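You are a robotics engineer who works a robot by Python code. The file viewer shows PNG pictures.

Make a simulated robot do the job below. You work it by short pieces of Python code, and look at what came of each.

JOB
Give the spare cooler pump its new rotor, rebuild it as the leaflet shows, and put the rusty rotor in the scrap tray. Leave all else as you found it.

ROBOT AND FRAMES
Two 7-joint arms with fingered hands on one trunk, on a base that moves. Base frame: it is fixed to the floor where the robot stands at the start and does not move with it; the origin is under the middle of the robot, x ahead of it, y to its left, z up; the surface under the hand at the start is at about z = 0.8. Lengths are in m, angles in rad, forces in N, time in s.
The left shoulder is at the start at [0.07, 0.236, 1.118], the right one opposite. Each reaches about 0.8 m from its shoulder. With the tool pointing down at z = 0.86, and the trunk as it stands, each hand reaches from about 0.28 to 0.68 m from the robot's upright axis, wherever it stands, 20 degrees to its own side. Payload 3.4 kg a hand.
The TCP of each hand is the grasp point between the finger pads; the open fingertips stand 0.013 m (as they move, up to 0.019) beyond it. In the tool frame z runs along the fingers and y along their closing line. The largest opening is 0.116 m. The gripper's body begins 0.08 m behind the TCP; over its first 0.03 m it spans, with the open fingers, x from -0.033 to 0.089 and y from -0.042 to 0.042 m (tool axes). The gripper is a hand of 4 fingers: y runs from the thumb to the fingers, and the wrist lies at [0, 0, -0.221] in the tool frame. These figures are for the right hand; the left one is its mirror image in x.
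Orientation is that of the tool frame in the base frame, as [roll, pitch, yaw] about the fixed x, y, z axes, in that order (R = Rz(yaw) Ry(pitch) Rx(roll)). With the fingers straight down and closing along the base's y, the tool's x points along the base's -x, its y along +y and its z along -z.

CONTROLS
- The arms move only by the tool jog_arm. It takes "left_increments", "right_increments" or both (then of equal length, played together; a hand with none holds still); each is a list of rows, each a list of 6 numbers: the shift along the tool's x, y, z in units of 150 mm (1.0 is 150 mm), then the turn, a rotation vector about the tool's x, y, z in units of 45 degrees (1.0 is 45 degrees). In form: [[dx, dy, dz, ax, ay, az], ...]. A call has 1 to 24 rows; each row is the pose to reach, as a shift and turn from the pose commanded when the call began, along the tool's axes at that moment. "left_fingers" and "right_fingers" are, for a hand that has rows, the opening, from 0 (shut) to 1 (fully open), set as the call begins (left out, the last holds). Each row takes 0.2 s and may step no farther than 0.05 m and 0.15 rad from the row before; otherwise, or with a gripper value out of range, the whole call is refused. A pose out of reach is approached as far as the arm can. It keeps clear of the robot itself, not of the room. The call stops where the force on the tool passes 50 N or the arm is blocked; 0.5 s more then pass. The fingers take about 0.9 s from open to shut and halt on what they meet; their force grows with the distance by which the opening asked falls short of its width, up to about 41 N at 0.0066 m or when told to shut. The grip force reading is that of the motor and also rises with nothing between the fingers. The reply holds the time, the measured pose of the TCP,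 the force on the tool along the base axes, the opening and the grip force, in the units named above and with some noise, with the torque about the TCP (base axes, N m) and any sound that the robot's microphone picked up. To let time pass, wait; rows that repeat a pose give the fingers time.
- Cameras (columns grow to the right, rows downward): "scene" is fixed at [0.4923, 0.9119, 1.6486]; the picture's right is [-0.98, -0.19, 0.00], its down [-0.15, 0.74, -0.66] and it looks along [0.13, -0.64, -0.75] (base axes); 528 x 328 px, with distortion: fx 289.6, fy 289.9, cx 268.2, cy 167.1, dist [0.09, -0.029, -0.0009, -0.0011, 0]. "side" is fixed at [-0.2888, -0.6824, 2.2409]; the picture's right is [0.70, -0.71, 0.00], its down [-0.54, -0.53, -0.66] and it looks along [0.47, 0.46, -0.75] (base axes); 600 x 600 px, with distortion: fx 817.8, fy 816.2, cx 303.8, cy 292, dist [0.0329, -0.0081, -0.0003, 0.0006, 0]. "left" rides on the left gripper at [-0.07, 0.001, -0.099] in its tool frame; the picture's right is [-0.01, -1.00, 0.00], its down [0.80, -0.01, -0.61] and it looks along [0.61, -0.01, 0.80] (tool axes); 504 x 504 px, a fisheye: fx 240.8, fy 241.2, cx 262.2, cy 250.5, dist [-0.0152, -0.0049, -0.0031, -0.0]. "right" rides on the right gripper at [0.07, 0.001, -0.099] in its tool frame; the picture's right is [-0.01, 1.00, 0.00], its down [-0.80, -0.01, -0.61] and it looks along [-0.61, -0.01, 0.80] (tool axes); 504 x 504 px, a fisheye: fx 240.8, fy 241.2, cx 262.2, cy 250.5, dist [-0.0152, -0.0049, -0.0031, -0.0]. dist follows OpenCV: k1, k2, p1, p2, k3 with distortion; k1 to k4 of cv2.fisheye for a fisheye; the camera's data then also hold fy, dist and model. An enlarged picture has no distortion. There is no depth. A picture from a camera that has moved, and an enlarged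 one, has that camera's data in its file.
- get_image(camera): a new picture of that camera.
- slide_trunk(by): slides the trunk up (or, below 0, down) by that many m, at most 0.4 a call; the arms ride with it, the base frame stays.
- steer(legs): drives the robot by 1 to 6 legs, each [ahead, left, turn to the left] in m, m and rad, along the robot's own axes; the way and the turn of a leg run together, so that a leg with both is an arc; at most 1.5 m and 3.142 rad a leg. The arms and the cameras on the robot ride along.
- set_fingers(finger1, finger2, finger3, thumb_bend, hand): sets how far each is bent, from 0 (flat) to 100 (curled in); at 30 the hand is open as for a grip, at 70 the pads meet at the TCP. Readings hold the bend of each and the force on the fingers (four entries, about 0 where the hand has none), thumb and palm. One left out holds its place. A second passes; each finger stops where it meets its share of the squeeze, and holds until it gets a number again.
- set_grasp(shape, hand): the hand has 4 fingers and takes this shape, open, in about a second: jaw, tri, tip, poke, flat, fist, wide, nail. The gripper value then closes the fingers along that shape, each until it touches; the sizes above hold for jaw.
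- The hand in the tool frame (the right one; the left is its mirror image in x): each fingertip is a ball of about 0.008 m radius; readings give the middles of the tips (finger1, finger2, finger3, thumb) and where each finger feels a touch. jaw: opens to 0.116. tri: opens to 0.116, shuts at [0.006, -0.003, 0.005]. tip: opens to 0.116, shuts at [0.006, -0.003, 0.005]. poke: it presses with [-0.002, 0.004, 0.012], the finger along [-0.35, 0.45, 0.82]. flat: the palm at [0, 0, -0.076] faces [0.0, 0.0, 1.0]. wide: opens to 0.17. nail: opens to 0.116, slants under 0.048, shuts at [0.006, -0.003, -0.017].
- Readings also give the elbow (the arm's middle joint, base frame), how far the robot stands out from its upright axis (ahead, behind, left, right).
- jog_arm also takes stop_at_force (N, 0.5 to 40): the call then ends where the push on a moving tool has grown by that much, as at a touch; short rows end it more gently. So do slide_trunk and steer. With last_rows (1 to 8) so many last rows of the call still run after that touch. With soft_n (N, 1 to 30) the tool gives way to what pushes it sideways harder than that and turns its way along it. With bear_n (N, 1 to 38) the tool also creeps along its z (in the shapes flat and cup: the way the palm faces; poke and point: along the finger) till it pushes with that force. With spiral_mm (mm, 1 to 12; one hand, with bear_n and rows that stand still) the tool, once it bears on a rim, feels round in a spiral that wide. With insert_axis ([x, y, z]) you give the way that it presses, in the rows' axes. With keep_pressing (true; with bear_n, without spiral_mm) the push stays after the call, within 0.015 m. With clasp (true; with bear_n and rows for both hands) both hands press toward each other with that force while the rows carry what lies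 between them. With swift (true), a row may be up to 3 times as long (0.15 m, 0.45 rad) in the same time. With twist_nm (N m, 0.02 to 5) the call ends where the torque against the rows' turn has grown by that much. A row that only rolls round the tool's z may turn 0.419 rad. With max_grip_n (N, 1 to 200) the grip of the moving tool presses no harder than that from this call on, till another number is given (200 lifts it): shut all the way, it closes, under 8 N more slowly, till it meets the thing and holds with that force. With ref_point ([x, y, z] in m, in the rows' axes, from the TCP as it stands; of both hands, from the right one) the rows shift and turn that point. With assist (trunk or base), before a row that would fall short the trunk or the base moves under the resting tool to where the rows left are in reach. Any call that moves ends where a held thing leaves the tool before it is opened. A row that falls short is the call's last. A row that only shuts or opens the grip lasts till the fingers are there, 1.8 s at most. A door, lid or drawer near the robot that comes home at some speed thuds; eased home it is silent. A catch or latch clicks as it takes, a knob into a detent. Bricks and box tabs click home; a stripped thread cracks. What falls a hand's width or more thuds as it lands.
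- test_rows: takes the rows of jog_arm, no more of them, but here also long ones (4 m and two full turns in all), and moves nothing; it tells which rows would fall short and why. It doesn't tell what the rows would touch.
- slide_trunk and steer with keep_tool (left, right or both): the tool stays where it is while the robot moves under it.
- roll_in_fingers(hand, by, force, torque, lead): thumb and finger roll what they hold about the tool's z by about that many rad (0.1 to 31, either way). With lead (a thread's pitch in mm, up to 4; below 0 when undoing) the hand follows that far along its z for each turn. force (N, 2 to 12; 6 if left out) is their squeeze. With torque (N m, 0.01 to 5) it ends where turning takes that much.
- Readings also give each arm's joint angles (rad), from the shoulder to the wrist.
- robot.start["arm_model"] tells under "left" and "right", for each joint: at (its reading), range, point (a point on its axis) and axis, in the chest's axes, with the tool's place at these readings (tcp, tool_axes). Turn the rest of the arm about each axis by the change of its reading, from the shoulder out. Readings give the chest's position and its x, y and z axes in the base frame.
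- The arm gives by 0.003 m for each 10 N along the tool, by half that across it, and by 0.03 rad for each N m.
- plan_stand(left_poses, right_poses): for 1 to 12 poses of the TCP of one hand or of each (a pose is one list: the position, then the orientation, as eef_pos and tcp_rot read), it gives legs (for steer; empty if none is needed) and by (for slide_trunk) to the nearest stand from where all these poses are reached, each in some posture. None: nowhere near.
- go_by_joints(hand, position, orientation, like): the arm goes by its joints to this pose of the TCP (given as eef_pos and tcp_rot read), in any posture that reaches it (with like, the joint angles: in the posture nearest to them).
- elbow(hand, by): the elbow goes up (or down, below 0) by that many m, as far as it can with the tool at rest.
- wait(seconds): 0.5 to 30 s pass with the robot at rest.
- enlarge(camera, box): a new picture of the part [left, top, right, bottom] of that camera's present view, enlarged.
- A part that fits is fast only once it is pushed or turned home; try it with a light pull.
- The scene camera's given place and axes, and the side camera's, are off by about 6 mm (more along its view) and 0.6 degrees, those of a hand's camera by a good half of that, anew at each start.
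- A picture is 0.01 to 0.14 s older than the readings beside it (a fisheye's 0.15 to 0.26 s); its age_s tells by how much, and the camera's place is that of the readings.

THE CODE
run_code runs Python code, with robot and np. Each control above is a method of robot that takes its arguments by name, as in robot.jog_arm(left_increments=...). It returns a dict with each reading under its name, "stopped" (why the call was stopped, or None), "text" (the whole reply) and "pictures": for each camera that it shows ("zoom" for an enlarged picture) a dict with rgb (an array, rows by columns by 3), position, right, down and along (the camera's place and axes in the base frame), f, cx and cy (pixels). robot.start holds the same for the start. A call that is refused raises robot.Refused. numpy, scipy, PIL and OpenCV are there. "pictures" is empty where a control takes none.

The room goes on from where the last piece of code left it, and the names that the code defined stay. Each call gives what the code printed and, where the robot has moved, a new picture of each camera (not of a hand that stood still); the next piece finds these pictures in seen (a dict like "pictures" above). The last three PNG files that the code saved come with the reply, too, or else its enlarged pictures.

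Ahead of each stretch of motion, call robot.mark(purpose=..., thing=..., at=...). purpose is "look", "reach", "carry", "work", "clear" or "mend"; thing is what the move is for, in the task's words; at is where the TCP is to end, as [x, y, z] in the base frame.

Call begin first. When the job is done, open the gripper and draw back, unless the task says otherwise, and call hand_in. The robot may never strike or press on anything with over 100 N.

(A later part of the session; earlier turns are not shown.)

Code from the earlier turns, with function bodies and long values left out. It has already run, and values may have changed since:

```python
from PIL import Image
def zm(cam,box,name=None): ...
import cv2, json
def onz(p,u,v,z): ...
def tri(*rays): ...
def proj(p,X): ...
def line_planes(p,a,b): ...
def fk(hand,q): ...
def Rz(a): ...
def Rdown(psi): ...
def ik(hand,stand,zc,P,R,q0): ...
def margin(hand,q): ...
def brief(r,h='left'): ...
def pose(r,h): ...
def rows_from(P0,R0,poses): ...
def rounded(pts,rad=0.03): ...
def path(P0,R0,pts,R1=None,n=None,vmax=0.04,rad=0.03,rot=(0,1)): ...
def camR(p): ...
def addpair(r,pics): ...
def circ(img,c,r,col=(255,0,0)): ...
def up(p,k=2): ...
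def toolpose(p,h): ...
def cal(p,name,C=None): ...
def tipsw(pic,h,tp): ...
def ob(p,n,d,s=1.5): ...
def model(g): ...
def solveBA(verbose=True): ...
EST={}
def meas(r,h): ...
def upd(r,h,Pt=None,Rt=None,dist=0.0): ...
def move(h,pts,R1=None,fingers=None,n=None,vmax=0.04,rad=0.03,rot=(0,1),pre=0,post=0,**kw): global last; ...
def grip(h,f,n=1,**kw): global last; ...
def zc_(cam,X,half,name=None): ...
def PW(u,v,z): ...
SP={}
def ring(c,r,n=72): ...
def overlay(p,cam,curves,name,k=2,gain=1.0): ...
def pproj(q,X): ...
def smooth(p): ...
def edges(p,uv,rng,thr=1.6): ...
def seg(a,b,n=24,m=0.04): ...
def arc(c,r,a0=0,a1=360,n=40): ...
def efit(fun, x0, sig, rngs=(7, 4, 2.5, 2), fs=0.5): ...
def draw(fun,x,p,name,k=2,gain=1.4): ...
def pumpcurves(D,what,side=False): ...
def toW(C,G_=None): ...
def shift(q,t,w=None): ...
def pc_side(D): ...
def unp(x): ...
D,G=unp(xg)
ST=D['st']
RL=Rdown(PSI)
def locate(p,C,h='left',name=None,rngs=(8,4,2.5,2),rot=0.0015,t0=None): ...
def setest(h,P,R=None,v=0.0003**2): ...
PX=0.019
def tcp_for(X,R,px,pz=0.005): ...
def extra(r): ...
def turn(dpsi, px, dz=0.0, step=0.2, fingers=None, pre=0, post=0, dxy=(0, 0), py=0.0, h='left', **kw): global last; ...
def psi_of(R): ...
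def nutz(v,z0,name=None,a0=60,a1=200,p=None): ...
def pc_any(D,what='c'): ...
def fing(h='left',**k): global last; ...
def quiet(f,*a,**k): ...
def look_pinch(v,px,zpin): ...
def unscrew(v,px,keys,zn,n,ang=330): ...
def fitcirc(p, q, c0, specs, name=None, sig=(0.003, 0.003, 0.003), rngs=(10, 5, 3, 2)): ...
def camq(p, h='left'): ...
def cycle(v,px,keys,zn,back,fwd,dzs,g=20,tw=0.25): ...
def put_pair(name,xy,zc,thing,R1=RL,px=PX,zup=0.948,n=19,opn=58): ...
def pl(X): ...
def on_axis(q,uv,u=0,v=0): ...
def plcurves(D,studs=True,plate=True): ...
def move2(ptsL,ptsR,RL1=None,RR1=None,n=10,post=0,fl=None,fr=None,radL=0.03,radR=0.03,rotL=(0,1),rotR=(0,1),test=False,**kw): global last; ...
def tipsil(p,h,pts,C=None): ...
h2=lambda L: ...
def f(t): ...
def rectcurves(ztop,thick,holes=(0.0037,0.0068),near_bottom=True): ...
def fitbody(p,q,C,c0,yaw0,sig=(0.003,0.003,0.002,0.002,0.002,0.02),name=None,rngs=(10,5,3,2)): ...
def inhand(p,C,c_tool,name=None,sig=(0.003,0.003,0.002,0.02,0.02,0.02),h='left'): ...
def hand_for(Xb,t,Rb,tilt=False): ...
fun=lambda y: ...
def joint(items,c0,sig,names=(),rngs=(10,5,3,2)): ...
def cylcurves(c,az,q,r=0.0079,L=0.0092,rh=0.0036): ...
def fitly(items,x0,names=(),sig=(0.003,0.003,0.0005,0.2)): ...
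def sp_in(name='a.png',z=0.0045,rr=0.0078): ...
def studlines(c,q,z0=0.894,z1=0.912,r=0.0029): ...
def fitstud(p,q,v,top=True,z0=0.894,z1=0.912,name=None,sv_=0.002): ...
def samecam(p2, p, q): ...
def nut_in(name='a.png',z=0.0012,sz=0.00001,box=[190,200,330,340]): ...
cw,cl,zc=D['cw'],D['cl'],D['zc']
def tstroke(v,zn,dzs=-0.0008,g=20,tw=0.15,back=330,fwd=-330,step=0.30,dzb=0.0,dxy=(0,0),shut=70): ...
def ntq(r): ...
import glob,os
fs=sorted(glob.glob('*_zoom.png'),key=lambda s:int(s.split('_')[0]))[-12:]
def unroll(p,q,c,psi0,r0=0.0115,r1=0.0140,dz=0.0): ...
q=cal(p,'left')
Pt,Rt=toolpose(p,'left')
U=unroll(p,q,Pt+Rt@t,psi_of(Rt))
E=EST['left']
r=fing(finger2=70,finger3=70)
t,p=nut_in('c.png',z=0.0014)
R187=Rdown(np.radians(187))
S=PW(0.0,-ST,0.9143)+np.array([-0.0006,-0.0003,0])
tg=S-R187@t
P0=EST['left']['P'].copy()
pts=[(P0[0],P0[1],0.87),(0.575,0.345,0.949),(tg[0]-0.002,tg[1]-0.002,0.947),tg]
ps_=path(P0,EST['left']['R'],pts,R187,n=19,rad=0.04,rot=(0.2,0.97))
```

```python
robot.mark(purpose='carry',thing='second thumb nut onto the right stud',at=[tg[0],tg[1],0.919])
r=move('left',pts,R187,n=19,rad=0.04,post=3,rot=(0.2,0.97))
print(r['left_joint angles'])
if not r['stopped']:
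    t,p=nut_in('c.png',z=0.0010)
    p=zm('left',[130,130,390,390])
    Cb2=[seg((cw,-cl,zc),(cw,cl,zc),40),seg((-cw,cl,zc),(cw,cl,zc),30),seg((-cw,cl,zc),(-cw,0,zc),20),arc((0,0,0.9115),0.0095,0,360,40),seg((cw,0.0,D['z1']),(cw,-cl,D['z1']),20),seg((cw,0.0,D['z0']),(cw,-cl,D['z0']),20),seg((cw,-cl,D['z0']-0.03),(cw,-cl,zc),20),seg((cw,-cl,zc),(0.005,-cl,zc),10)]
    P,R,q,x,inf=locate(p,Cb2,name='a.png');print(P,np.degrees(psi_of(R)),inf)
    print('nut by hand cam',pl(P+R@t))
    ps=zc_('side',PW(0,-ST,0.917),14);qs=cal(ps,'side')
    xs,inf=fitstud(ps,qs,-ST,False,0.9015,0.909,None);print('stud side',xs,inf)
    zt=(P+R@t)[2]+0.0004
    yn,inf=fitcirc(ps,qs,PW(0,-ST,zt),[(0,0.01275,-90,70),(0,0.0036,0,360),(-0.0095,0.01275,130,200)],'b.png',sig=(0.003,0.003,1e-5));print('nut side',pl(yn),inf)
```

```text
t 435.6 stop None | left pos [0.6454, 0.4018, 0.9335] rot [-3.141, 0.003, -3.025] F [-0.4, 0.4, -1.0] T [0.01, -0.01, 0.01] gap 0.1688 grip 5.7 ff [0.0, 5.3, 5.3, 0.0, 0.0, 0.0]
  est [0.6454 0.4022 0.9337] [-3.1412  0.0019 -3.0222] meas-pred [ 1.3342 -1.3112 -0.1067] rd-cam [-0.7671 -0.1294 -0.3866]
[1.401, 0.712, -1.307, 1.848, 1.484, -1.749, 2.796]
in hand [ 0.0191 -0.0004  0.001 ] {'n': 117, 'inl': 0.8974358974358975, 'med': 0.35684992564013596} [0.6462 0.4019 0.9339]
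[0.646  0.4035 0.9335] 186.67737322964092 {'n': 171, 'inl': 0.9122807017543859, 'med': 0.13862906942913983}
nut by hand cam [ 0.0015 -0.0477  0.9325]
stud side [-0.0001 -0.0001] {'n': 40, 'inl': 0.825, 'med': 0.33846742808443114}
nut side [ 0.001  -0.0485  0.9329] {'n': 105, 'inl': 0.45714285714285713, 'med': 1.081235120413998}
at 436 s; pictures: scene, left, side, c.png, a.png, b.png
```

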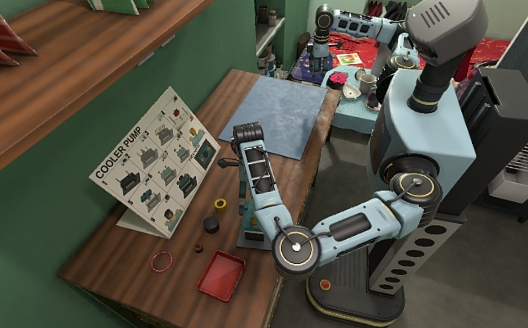

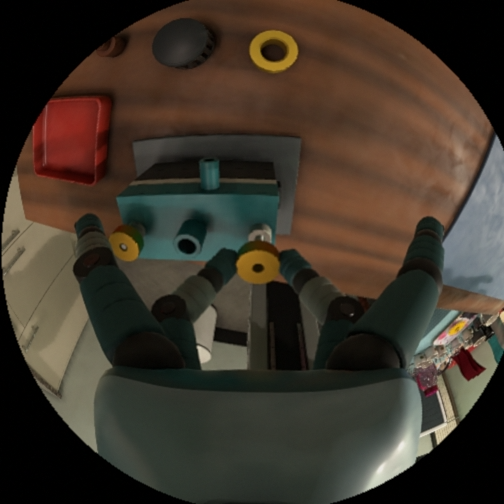

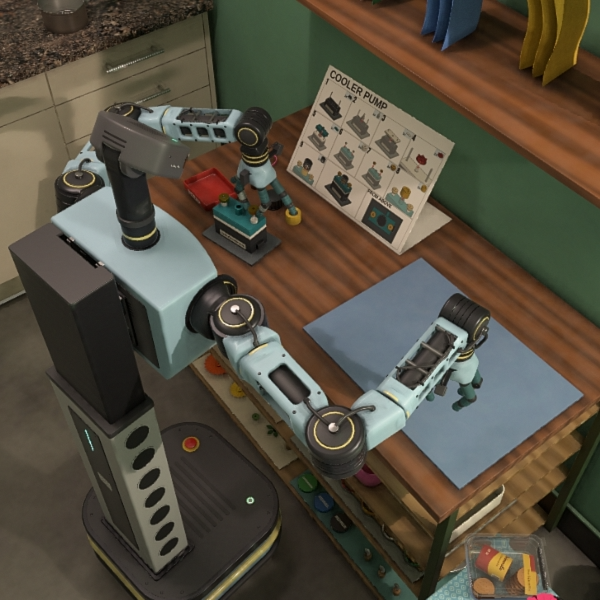

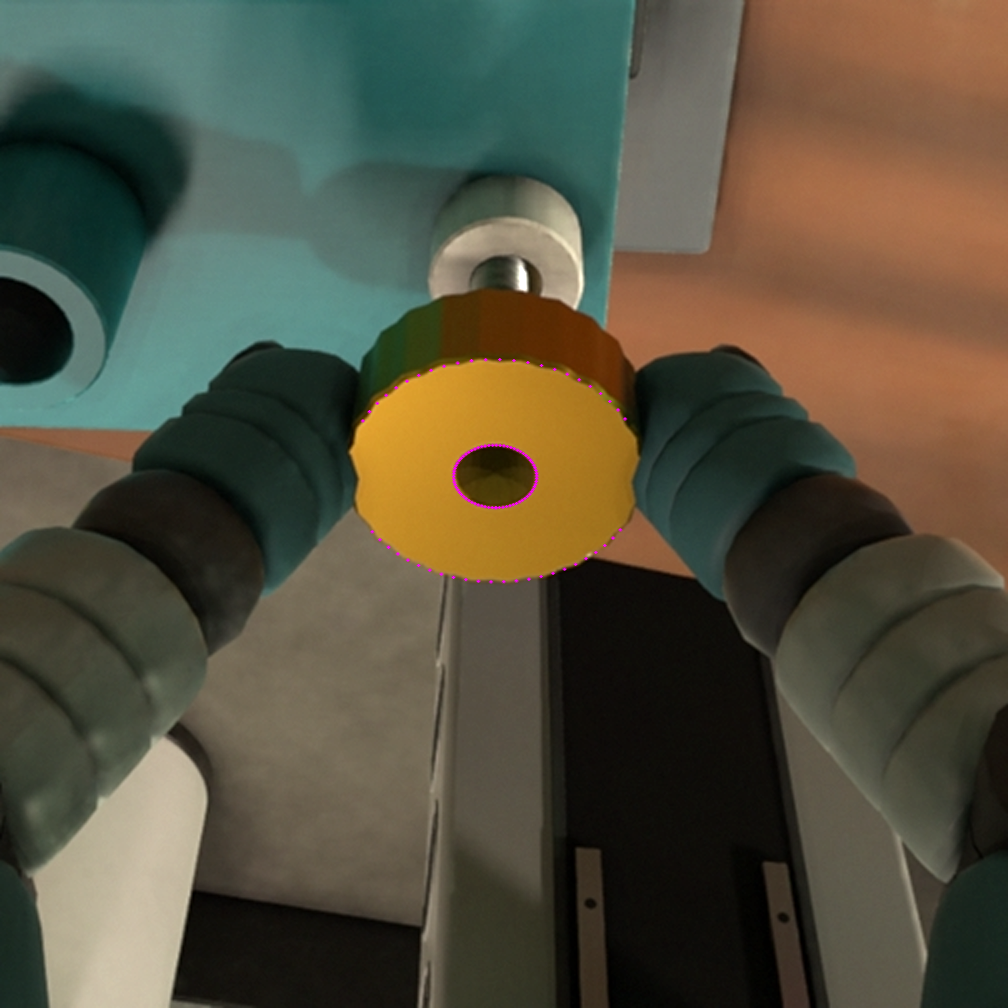

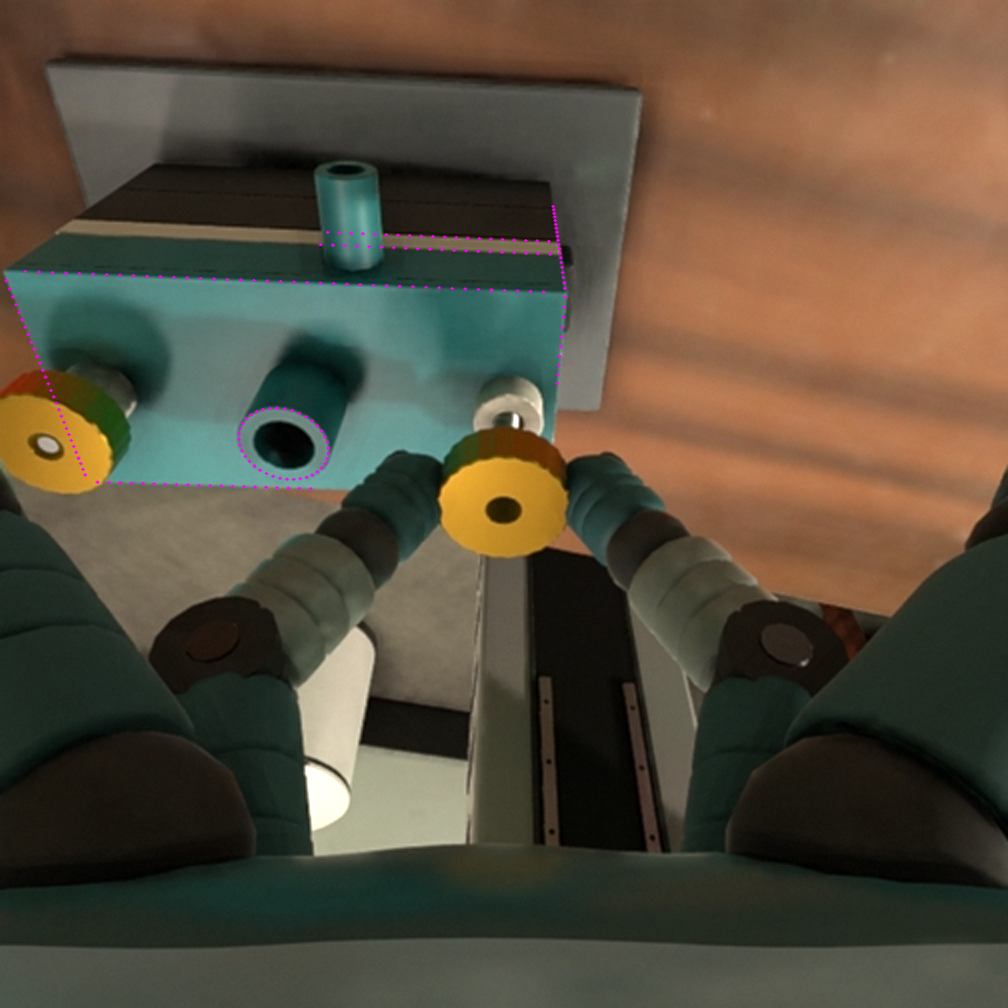

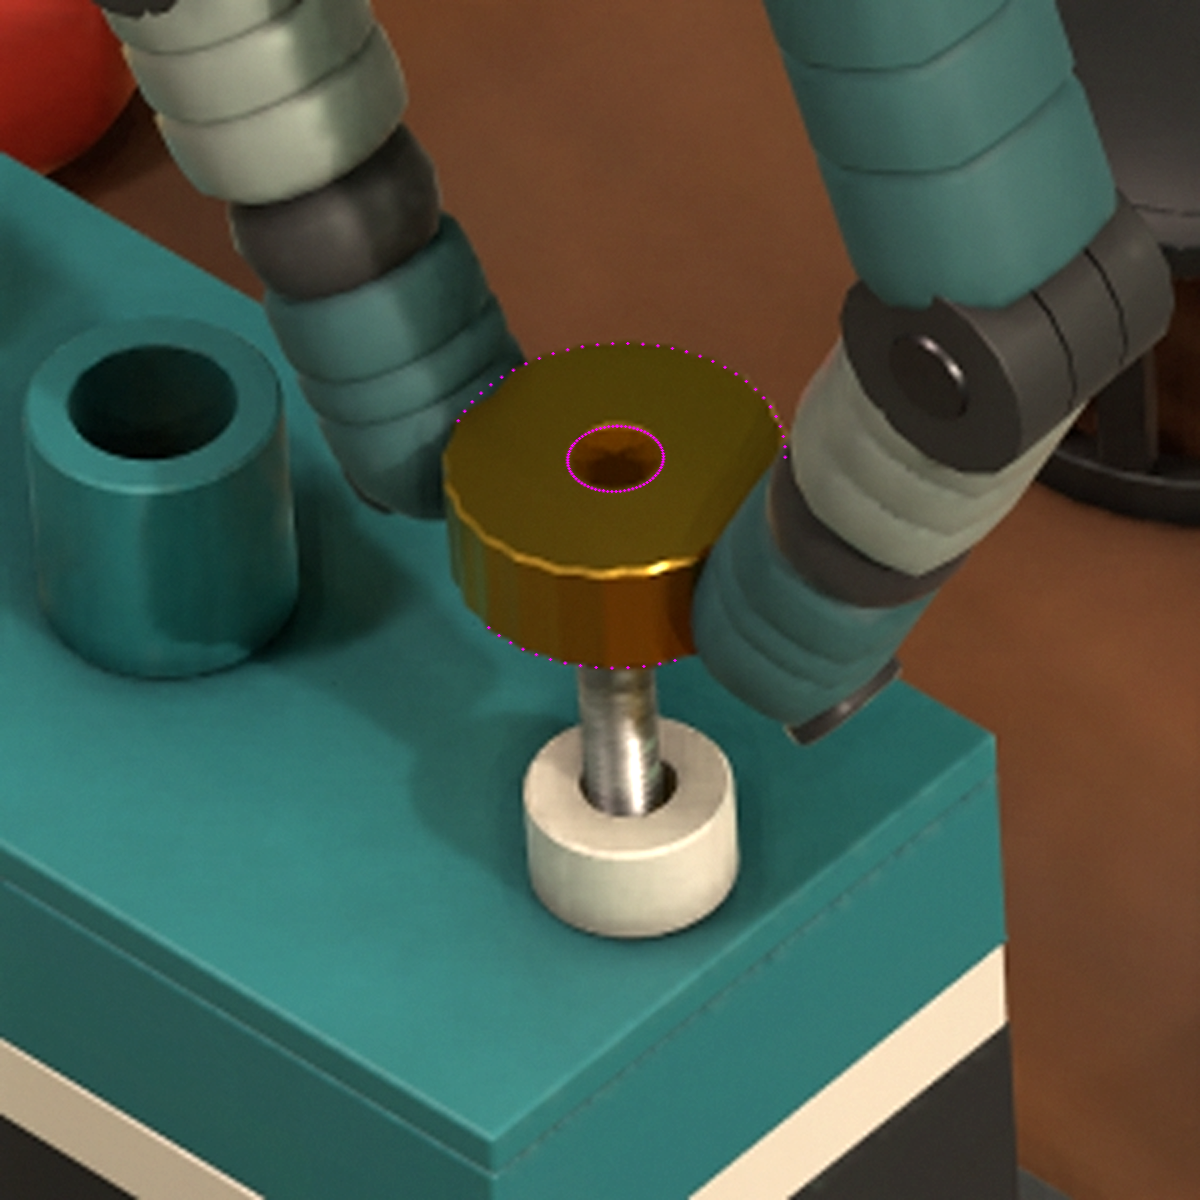

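```python
setest('left',P)
P0=EST['left']['P'].copy()
tg=P0+Rz(G['yaw'])@np.array([-0.0009,0.0001,0])
robot.mark(purpose='carry',thing='second thumb nut onto the right stud',at=[tg[0],tg[1],0.919])
r=move('left',[np.r_[tg[:2],P0[2]-0.001],np.r_[tg[:2],0.9162]],n=9,rad=0.001,stop_at_force=2.5)
t,p=nut_in('a.png',z=0.001)
z,inf=nutz(-ST,0.918,'b.png',a0=-10,a1=70);print(z,inf,r['left_joint angles'])
```

```text
t 438.1 stop stopped in row 9 (left hand): the force on the tool changed by as much as was asked; the commanded pose now lies on the row's line, as far along as the tool got | left pos [0.6433, 0.4024, 0.9195] rot [-3.141, 0.003, -3.025] F [0.9, 0.4, 1.8] T [-0.02, 0.03, 0.01] gap 0.1688 grip 5.0 ff [0.0, 5.1, 4.9, 0.0, 0.1, 0.1]
  >> ["stopped in row 9 (left hand): the force on the tool changed by as much as was asked; the commanded pose now lies on the row's line, as far along as the tool got"]
  est [0.6431 0.4025 0.9192] [-3.1411  0.0022 -3.0228] meas-pred [-2.037  -0.9334  2.9645] rd-cam [ 0.4177 -0.2893  0.6709]
in hand [ 0.0196 -0.0002  0.001 ] {'n': 120, 'inl': 0.9416666666666667, 'med': 0.286800029302291} [0.6429 0.4027 0.9188]
[ 0.9179  0.     -0.    ] {'n': 40, 'inl': 0.975, 'med': 0.3055339938272972} [1.374, 0.717, -1.319, 1.855, 1.457, -1.724, 2.796]
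at 438 s; pictures: scene, left, side, a.png, b.png
```

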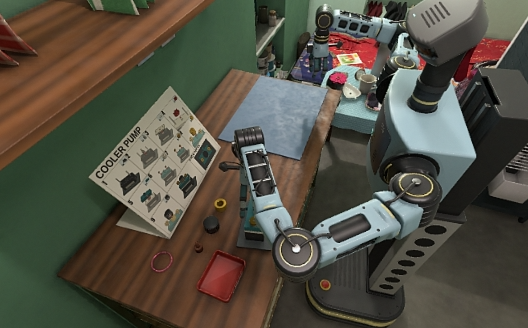

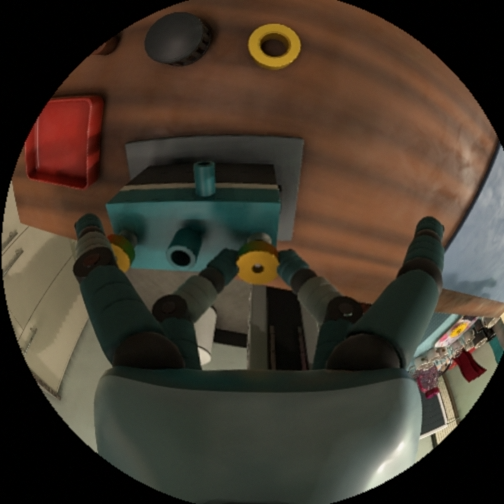

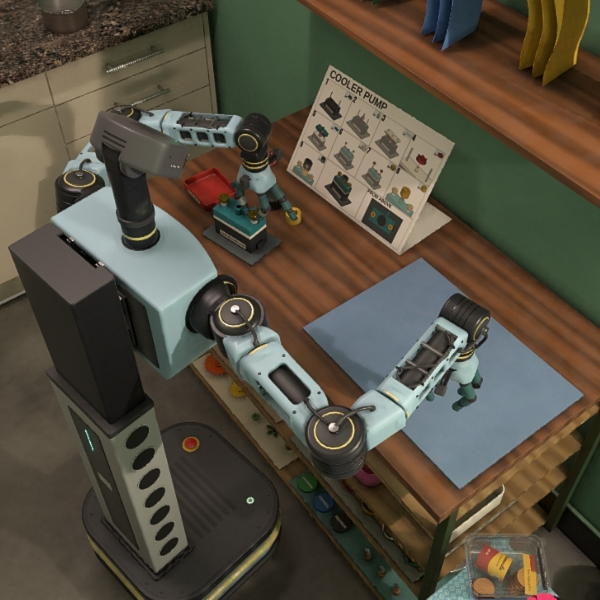

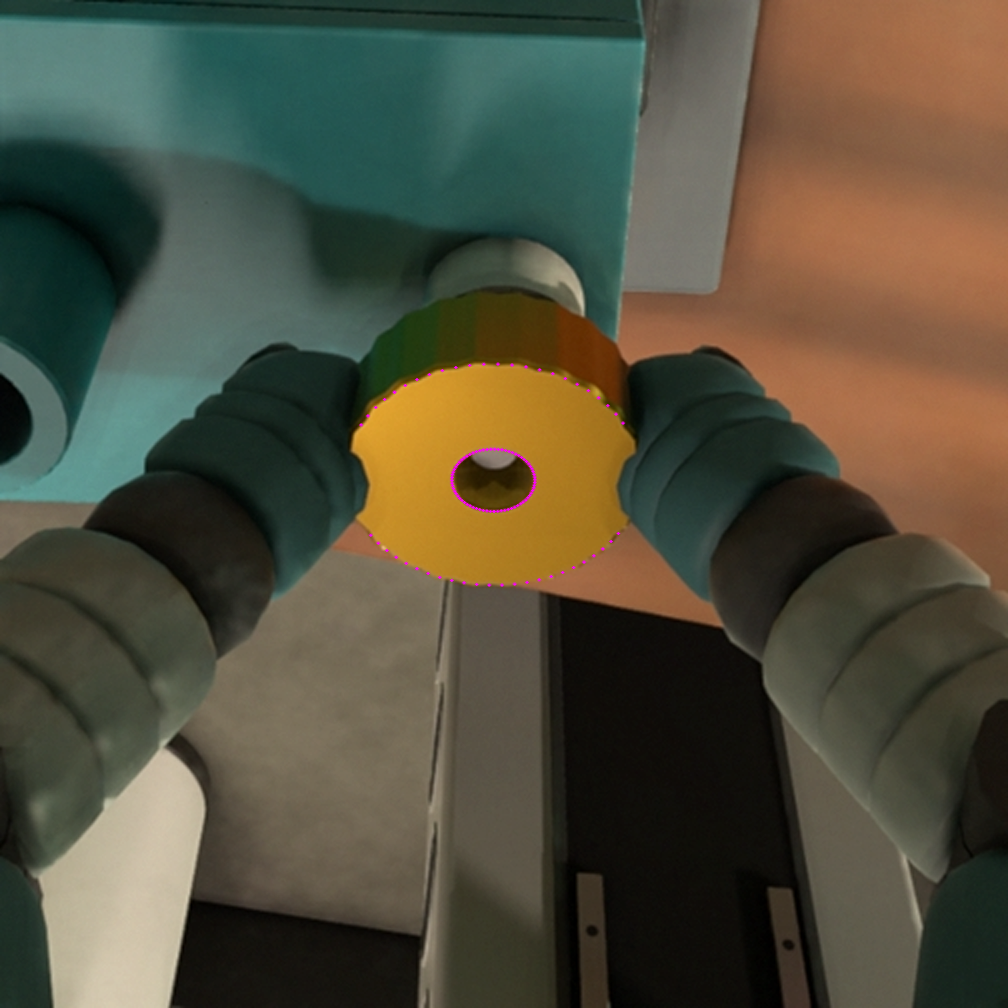

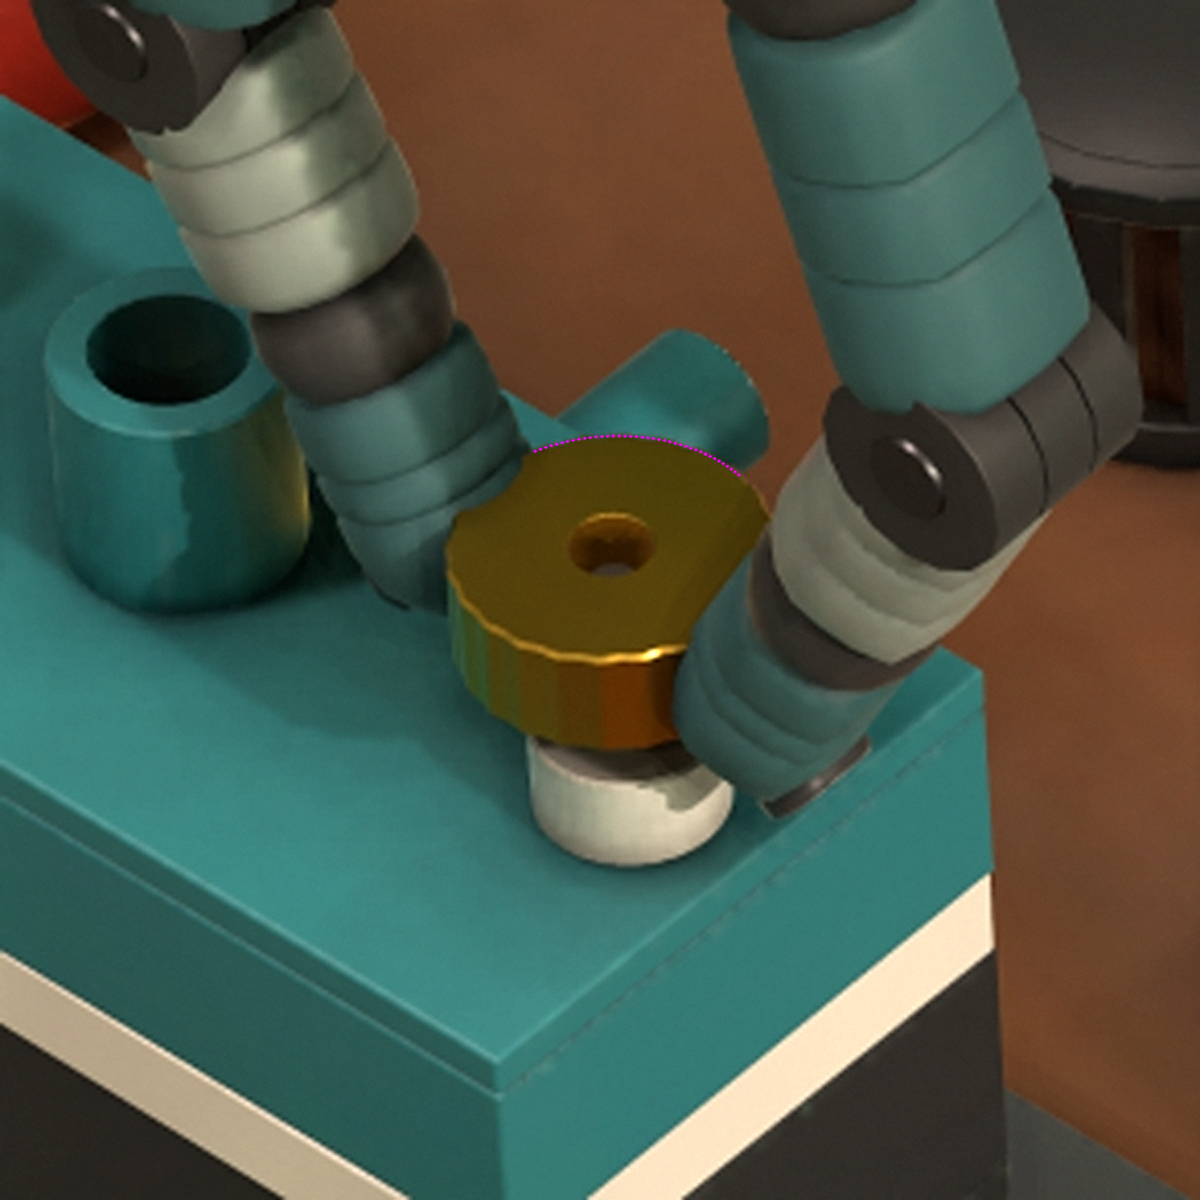

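```python
robot.mark(purpose='work',thing='screw the right thumb nut down',at=PW(0,-ST,0.918).tolist())
r=turn(np.radians(-326),PX,py=-0.0003,dz=-0.0010,dxy=(0.0005,0.0),step=0.30,post=1,swift=True,twist_nm=0.15)
print(r['left_joint angles'],r['left_fingertips'])
z,inf=nutz(-ST,0.917,None,a0=0,a1=90);print(z,inf);zn=z[0]
t,p=nut_in('c.png',z=0.001)
if not r['stopped'] and zn<0.9175 and abs(t[0]-0.0195)<0.002:
    r,zn=tstroke(-ST,zn,dzs=-0.0009,back=326,fwd=-326,dzb=0.0003)
    t,p=nut_in('a.png',z=0.001)
ps=zc_('side',PW(0,-ST,0.91),16,'b.png')
```

```text
t 442.7 stop None | left pos [0.6383, 0.4126, 0.9178] rot [3.137, 0.0, -2.424] F [0.5, -0.8, 1.2] T [-0.04, 0.03, 0.06] gap 0.1688 grip 4.6 ff [0.0, 4.6, 5.6, 0.0, 0.1, 0.0]
  >> ["left joints allow a turn about the tool's z of: [0.0, -5.934]"]
  est [0.6391 0.4127 0.9178] [ 3.1414  0.001  -2.4269] meas-pred [ 0.2275  0.098  -0.5555] rd-cam [-1.7526 -0.2735  0.4041]
  pinch pt [0.6249 0.4    0.9128] psi 220.9476611018923 meanF None
[1.449, 0.768, -1.419, 1.88, 1.508, -1.662, -2.89] [[-0.0192, 0.0919, -0.0108], [0.0189, 0.0157, 0.0071], [0.019, -0.0171, 0.0066], [-0.0182, -0.0919, -0.0119]]
[ 0.917  0.    -0.   ] {'n': 40, 'inl': 1.0, 'med': 0.3205124862730252}
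in hand [ 0.0204 -0.0006  0.001 ] {'n': 119, 'inl': 0.8907563025210085, 'med': 0.2950334751640109} [0.6401 0.4129 0.9174]
t 453.6 bend [0.0, 62.0, 62.0, 1.0] ff [0.1, 4.7, 4.4, 0.1] [0.0, 5.2, 4.4, 0.1] F [0.7, -0.2, 1.9] [-0.7, 1.1, 0.3] T [-0.01, -0.02, 0.03] nut z 0.9161 1.0 j7 -2.894 pos [0.6403, 0.4134, 0.9169] None
in hand [ 0.0206 -0.0003  0.001 ] {'n': 120, 'inl': 0.9, 'med': 0.3466272421134085} [0.6398 0.4137 0.9167]
at 454 s; pictures: scene, left, side, c.png, a.png, b.png
```

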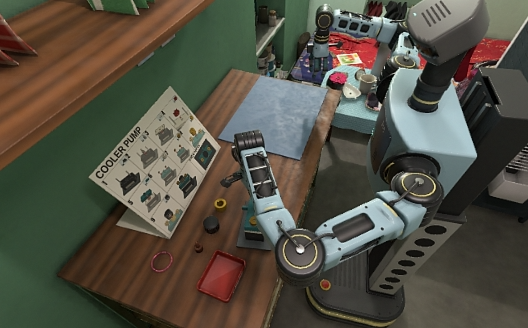

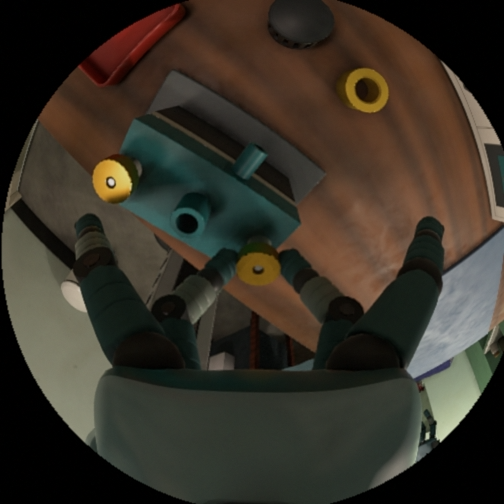

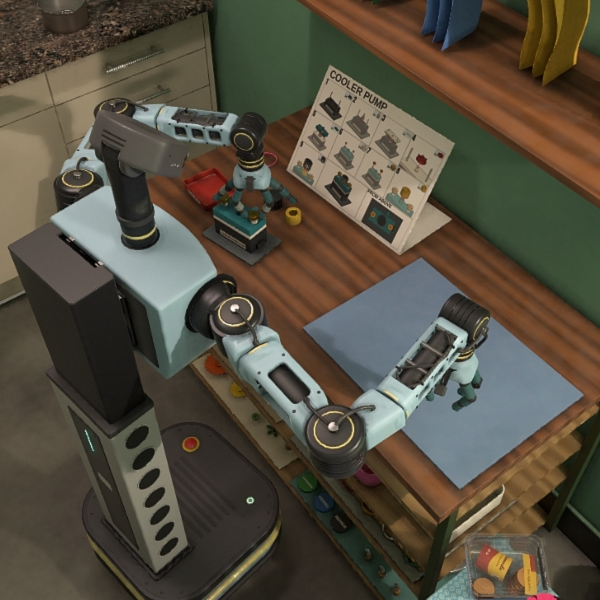

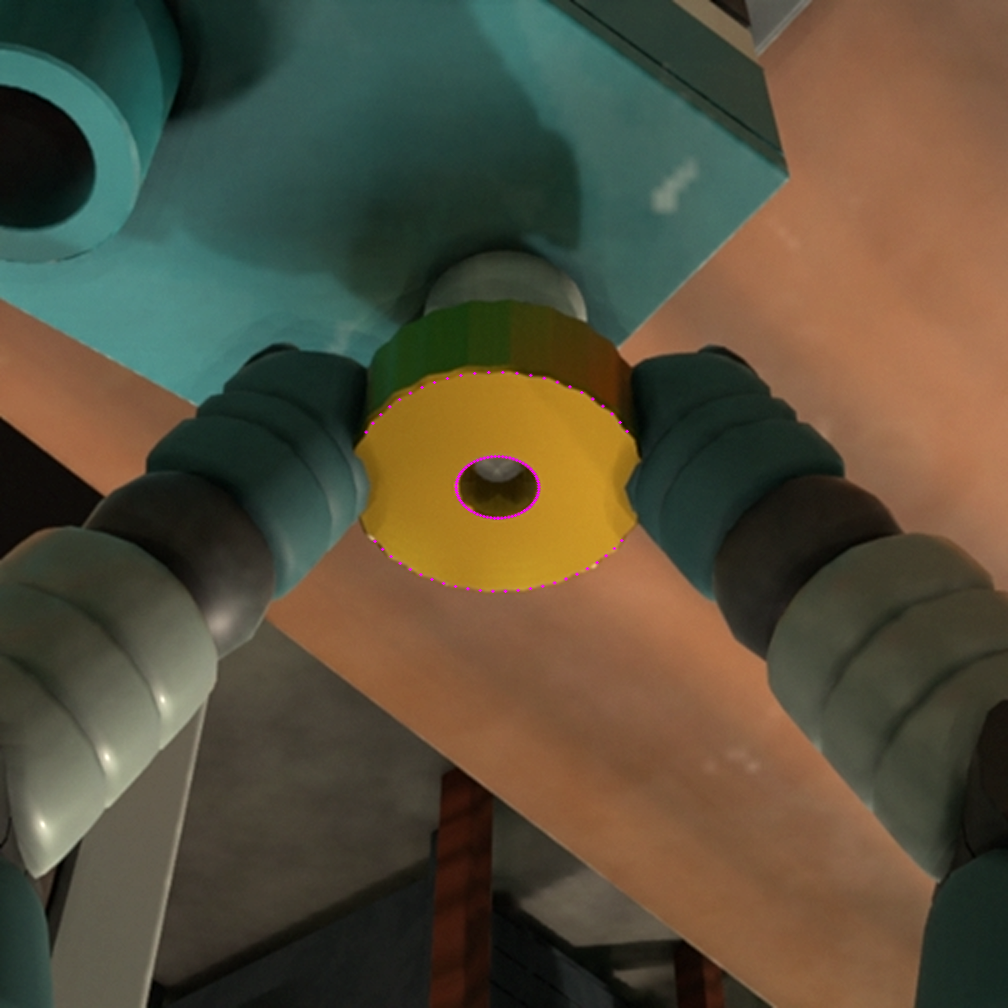

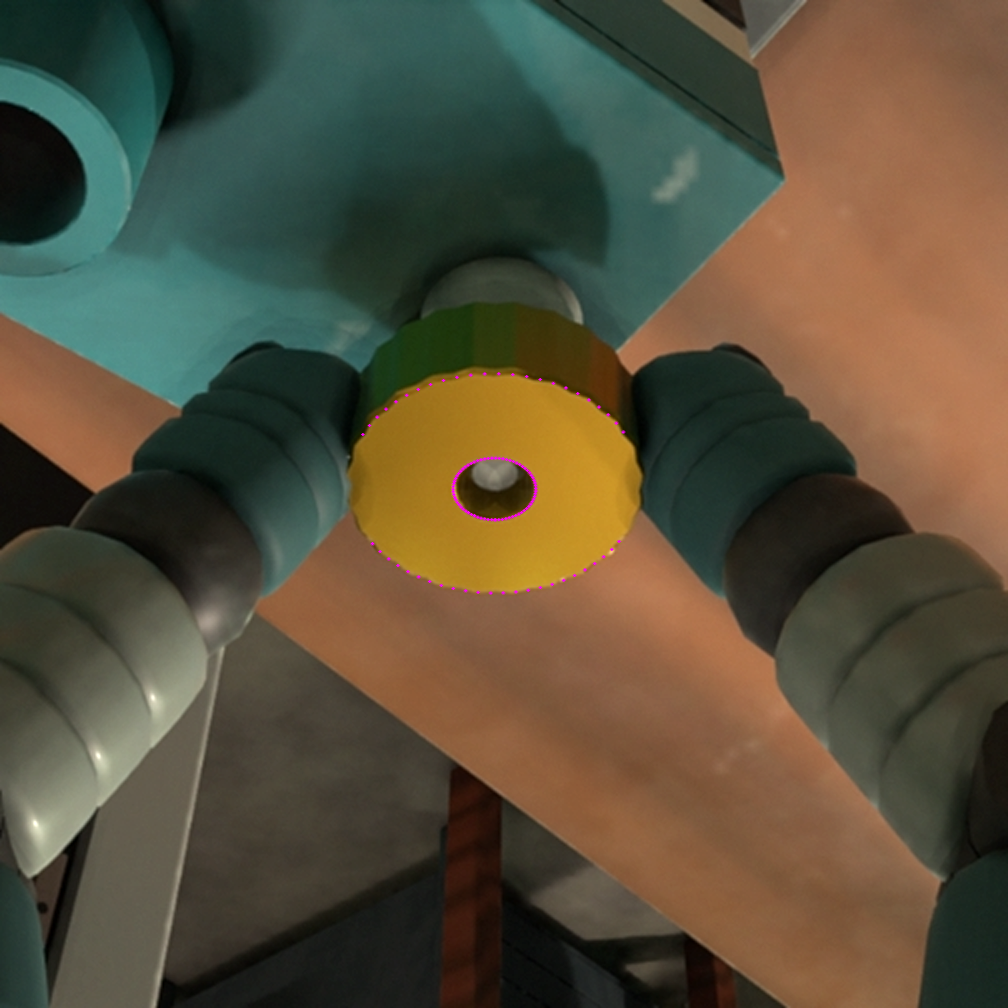

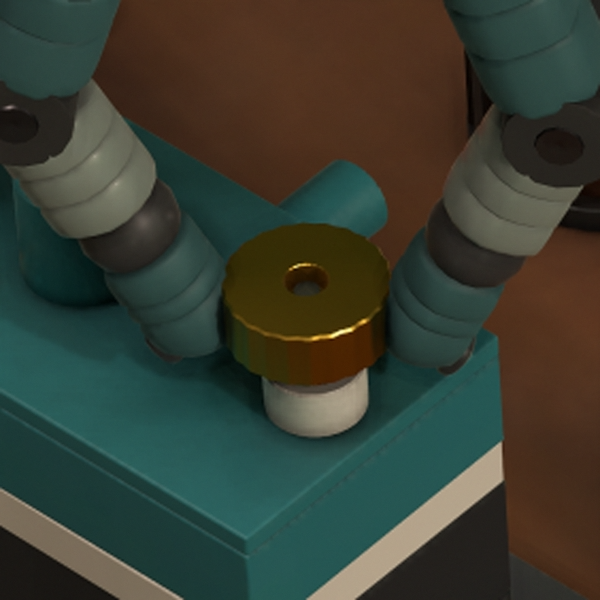

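```python
r,zn=tstroke(-ST,zn,dzs=-0.0008,g=32,tw=0.13,back=326,fwd=-326,dzb=0.0004,dxy=(-0.0005,-0.0005))
rw=robot.wait(seconds=0.6);print('nut torque',ntq(rw),rw['left_torque'],rw['left_ft_force'])
t,p=nut_in('a.png',z=0.001)
ps=zc_('side',PW(0,-ST,0.91),16,'b.png')
```

```text
t 464.7 bend [0.0, 63.0, 62.0, 1.0] ff [0.1, 7.1, 7.1, 0.1] [0.0, 6.7, 7.1, 0.1] F [0.4, -0.3, 2.8] [0.4, -0.5, 1.2] T [-0.02, 0.02, 0.02] nut z 0.9152 1.0 j7 -2.896 pos [0.641, 0.4129, 0.9171] None
nut torque 0.04436242344453112 [-0.02, 0.03, 0.05] [0.8, 0.3, 1.9]
in hand [ 0.0192 -0.0007  0.001 ] {'n': 107, 'inl': 0.7850467289719626, 'med': 0.4179265714659443} [0.6403 0.4133 0.9165]
at 465 s; pictures: scene, side, a.png, b.png
```

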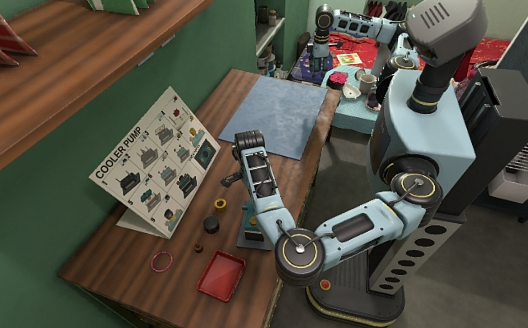

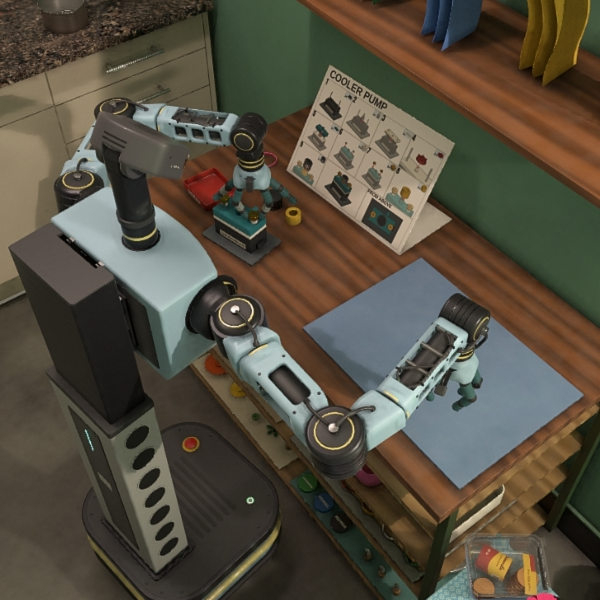

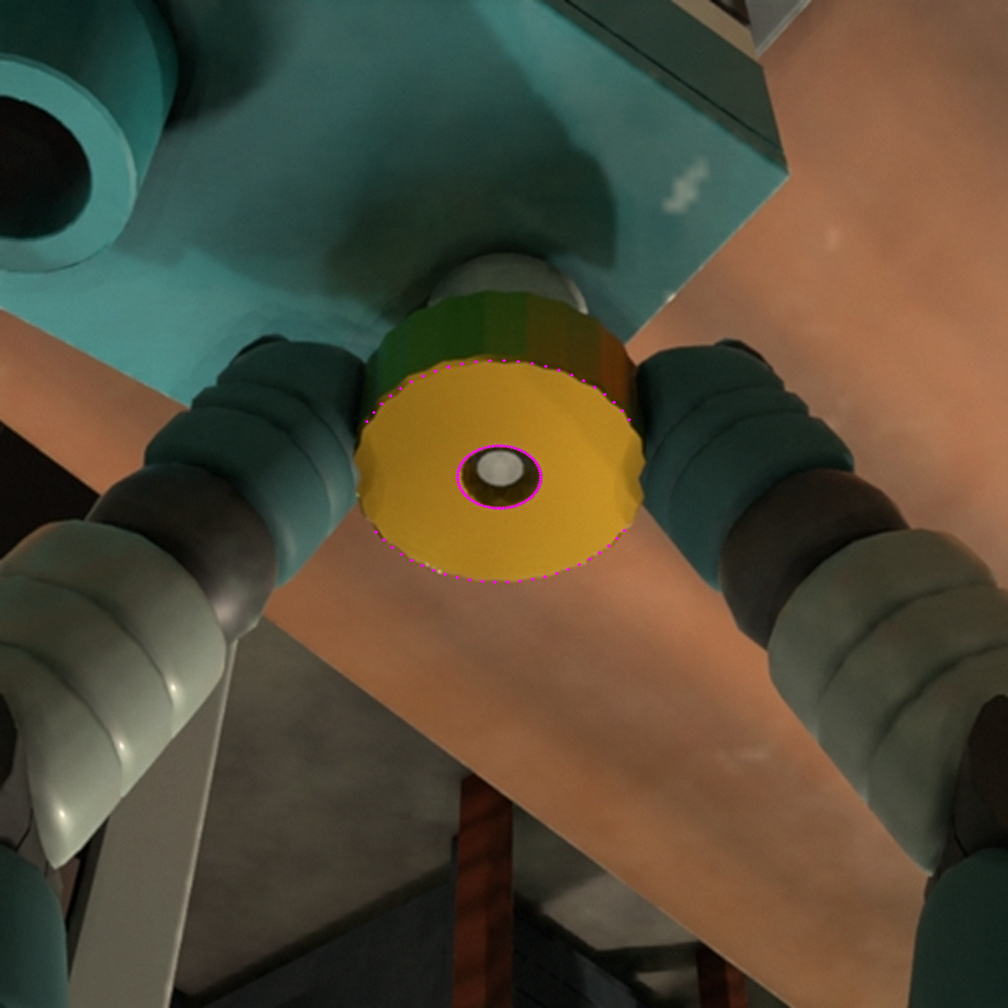

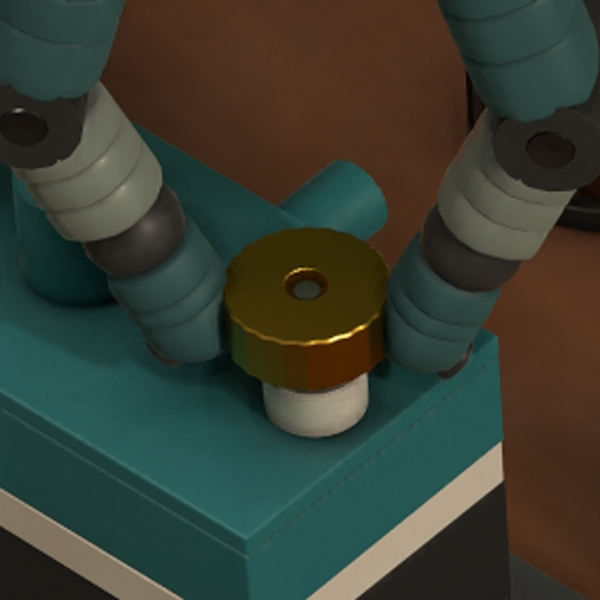

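```python
r,zn=tstroke(-ST,zn,dzs=-0.0003,g=42,tw=0.13,back=326,fwd=-135,step=0.15,dzb=0.0006)
rw=robot.wait(seconds=0.8);print('nut torque',ntq(rw),rw['left_torque'],rw['left_ft_force'],rw.get('left_mean force'));print(ntq(r))
t,p=nut_in('a.png',z=0.001);pk1=(p,t)
print(np.degrees(psi_of(EST['left']['R'])))
```

```text
t 475.8 bend [0.0, 62.0, 62.0, 1.0] ff [0.1, 8.8, 8.7, 0.1] [0.1, 8.7, 8.1, 0.0] F [0.2, 0.4, 5.2] [1.8, 0.9, 4.0] T [0.05, -0.1, 0.02] nut z 0.9148 0.82 j7 0.562 pos [0.6149, 0.3863, 0.918] None
nut torque -0.0027657376615867306 [0.08, -0.11, -0.01] [1.5, 1.3, 4.0] [2.16, 1.17, 3.61]
0.036406080299913254
in hand [0.018  0.0003 0.001 ] {'n': 91, 'inl': 0.8681318681318682, 'med': 0.38663881665394295} [0.6133 0.3861 0.9191]
51.973390754206676
at 477 s; pictures: scene, left, side, a.png
```

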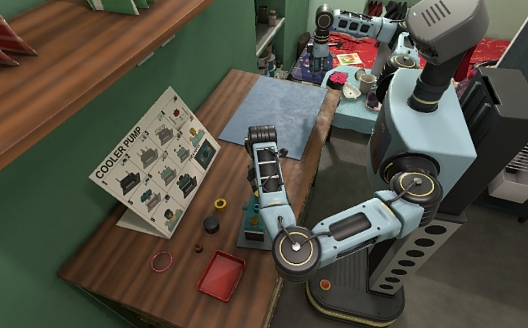

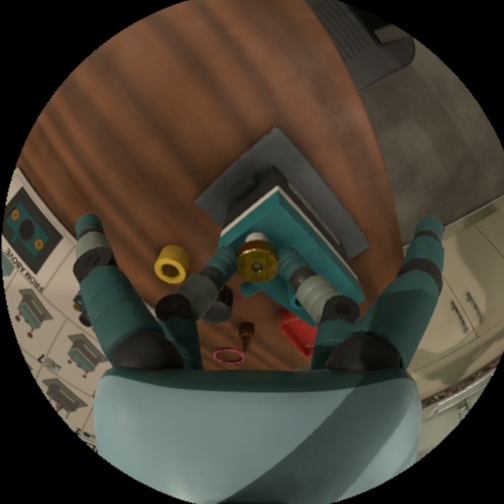

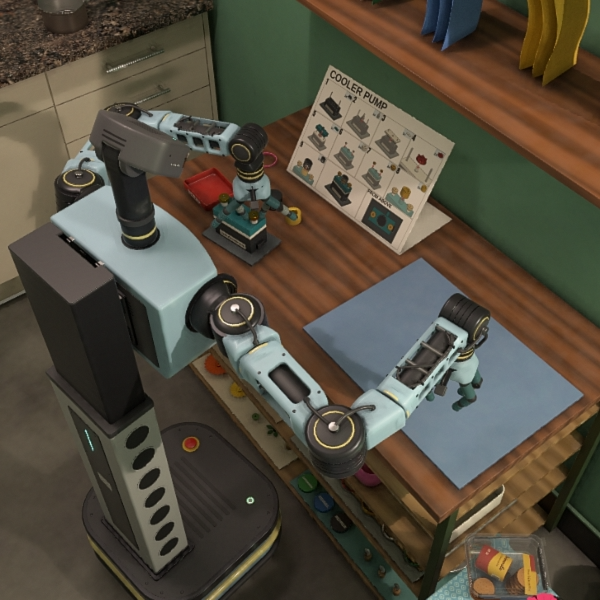

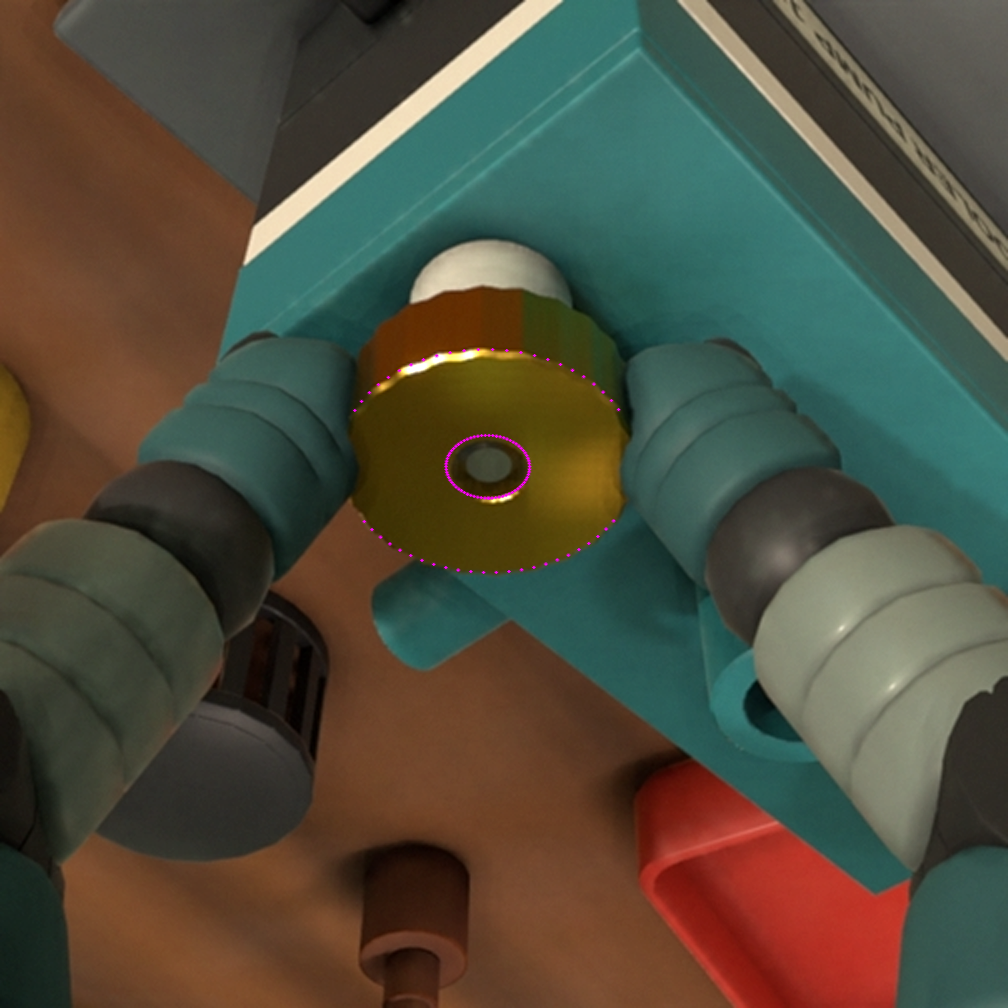

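```python
def avgtq(n=4):
    v=[]
    for i in range(n):
        rw=robot.wait(seconds=0.5);v.append(ntq(rw))
    return np.round(v,3),round(np.mean(v),3)
def phase(p,t):
    q=cal(p,'left');Pt,Rt=toolpose(p,'left')
    U=unroll(p,q,Pt+Rt@t,psi_of(Rt),0.0118,0.0136).astype(float).sum(2)
    g=np.abs(np.diff(cv2.GaussianBlur(U,(0,0),1.5),axis=0));a=np.arange(0,360,0.5)
    out=[]
    for lo,hi in((-40,40),(140,220)):
        m=((a-lo)%360)<(hi-lo);w=g[:,m]**3;rr=(w*np.arange(len(g))[:,None]).sum(0)/w.sum(0);aa=(a[m]-lo)%360;o=np.argsort(aa);aa=aa[o];rr=rr[o]
        rr=rr-np.polyval(np.polyfit(aa,rr,2),aa);c=(rr*np.exp(1j*np.radians(aa+lo)*24)).mean();out.append((round(np.degrees(np.angle(c))/24,1),round(abs(c),2)))
    return out
print(phase(*pk1))
r=turn(np.radians(-63),PX,dz=-0.0001,step=0.08,post=2,twist_nm=0.09)
print(avgtq())
t,p=nut_in('a.png',z=0.001);print(phase(p,t))
```

```text
[(np.float64(3.1), np.float64(1.23)), (np.float64(1.9), np.float64(0.5))]
t 480.3 stop stopped in row 15 (left hand): the torque grew by the amount asked; the commanded pose is now the measured one | left pos [0.6051, 0.4031, 0.9172] rot [-3.14, -0.004, -0.157] F [0.7, -0.2, 1.7] T [-0.02, -0.05, 0.1] gap 0.1687 grip 8.3 ff [0.0, 8.4, 9.1, 0.1, 0.0, 0.0]
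  >> ["left joints allow a turn about the tool's z of: [2.443, -3.491]", 'stopped in row 15 (left hand): the torque grew by the amount asked; the commanded pose is now the measured one']
  est [0.6053 0.4039 0.9173] [-3.1391 -0.0053 -0.1578] meas-pred [-1.8224 -0.5684 -0.2069] rd-cam [-0.4067 -1.5512 -0.2707]
  pinch pt [0.6241 0.4009 0.9124] psi -9.041124887817814 meanF None
(array([0.1  , 0.056, 0.117, 0.072]), np.float64(0.086))
in hand [ 0.0195 -0.0002  0.001 ] {'n': 120, 'inl': 0.7916666666666666, 'med': 0.6265585763648763} [0.6055 0.4047 0.9175]
[(np.float64(-3.1), np.float64(1.01)), (np.float64(-3.3), np.float64(1.13))]
at 482 s; pictures: scene, left, side, a.png
```

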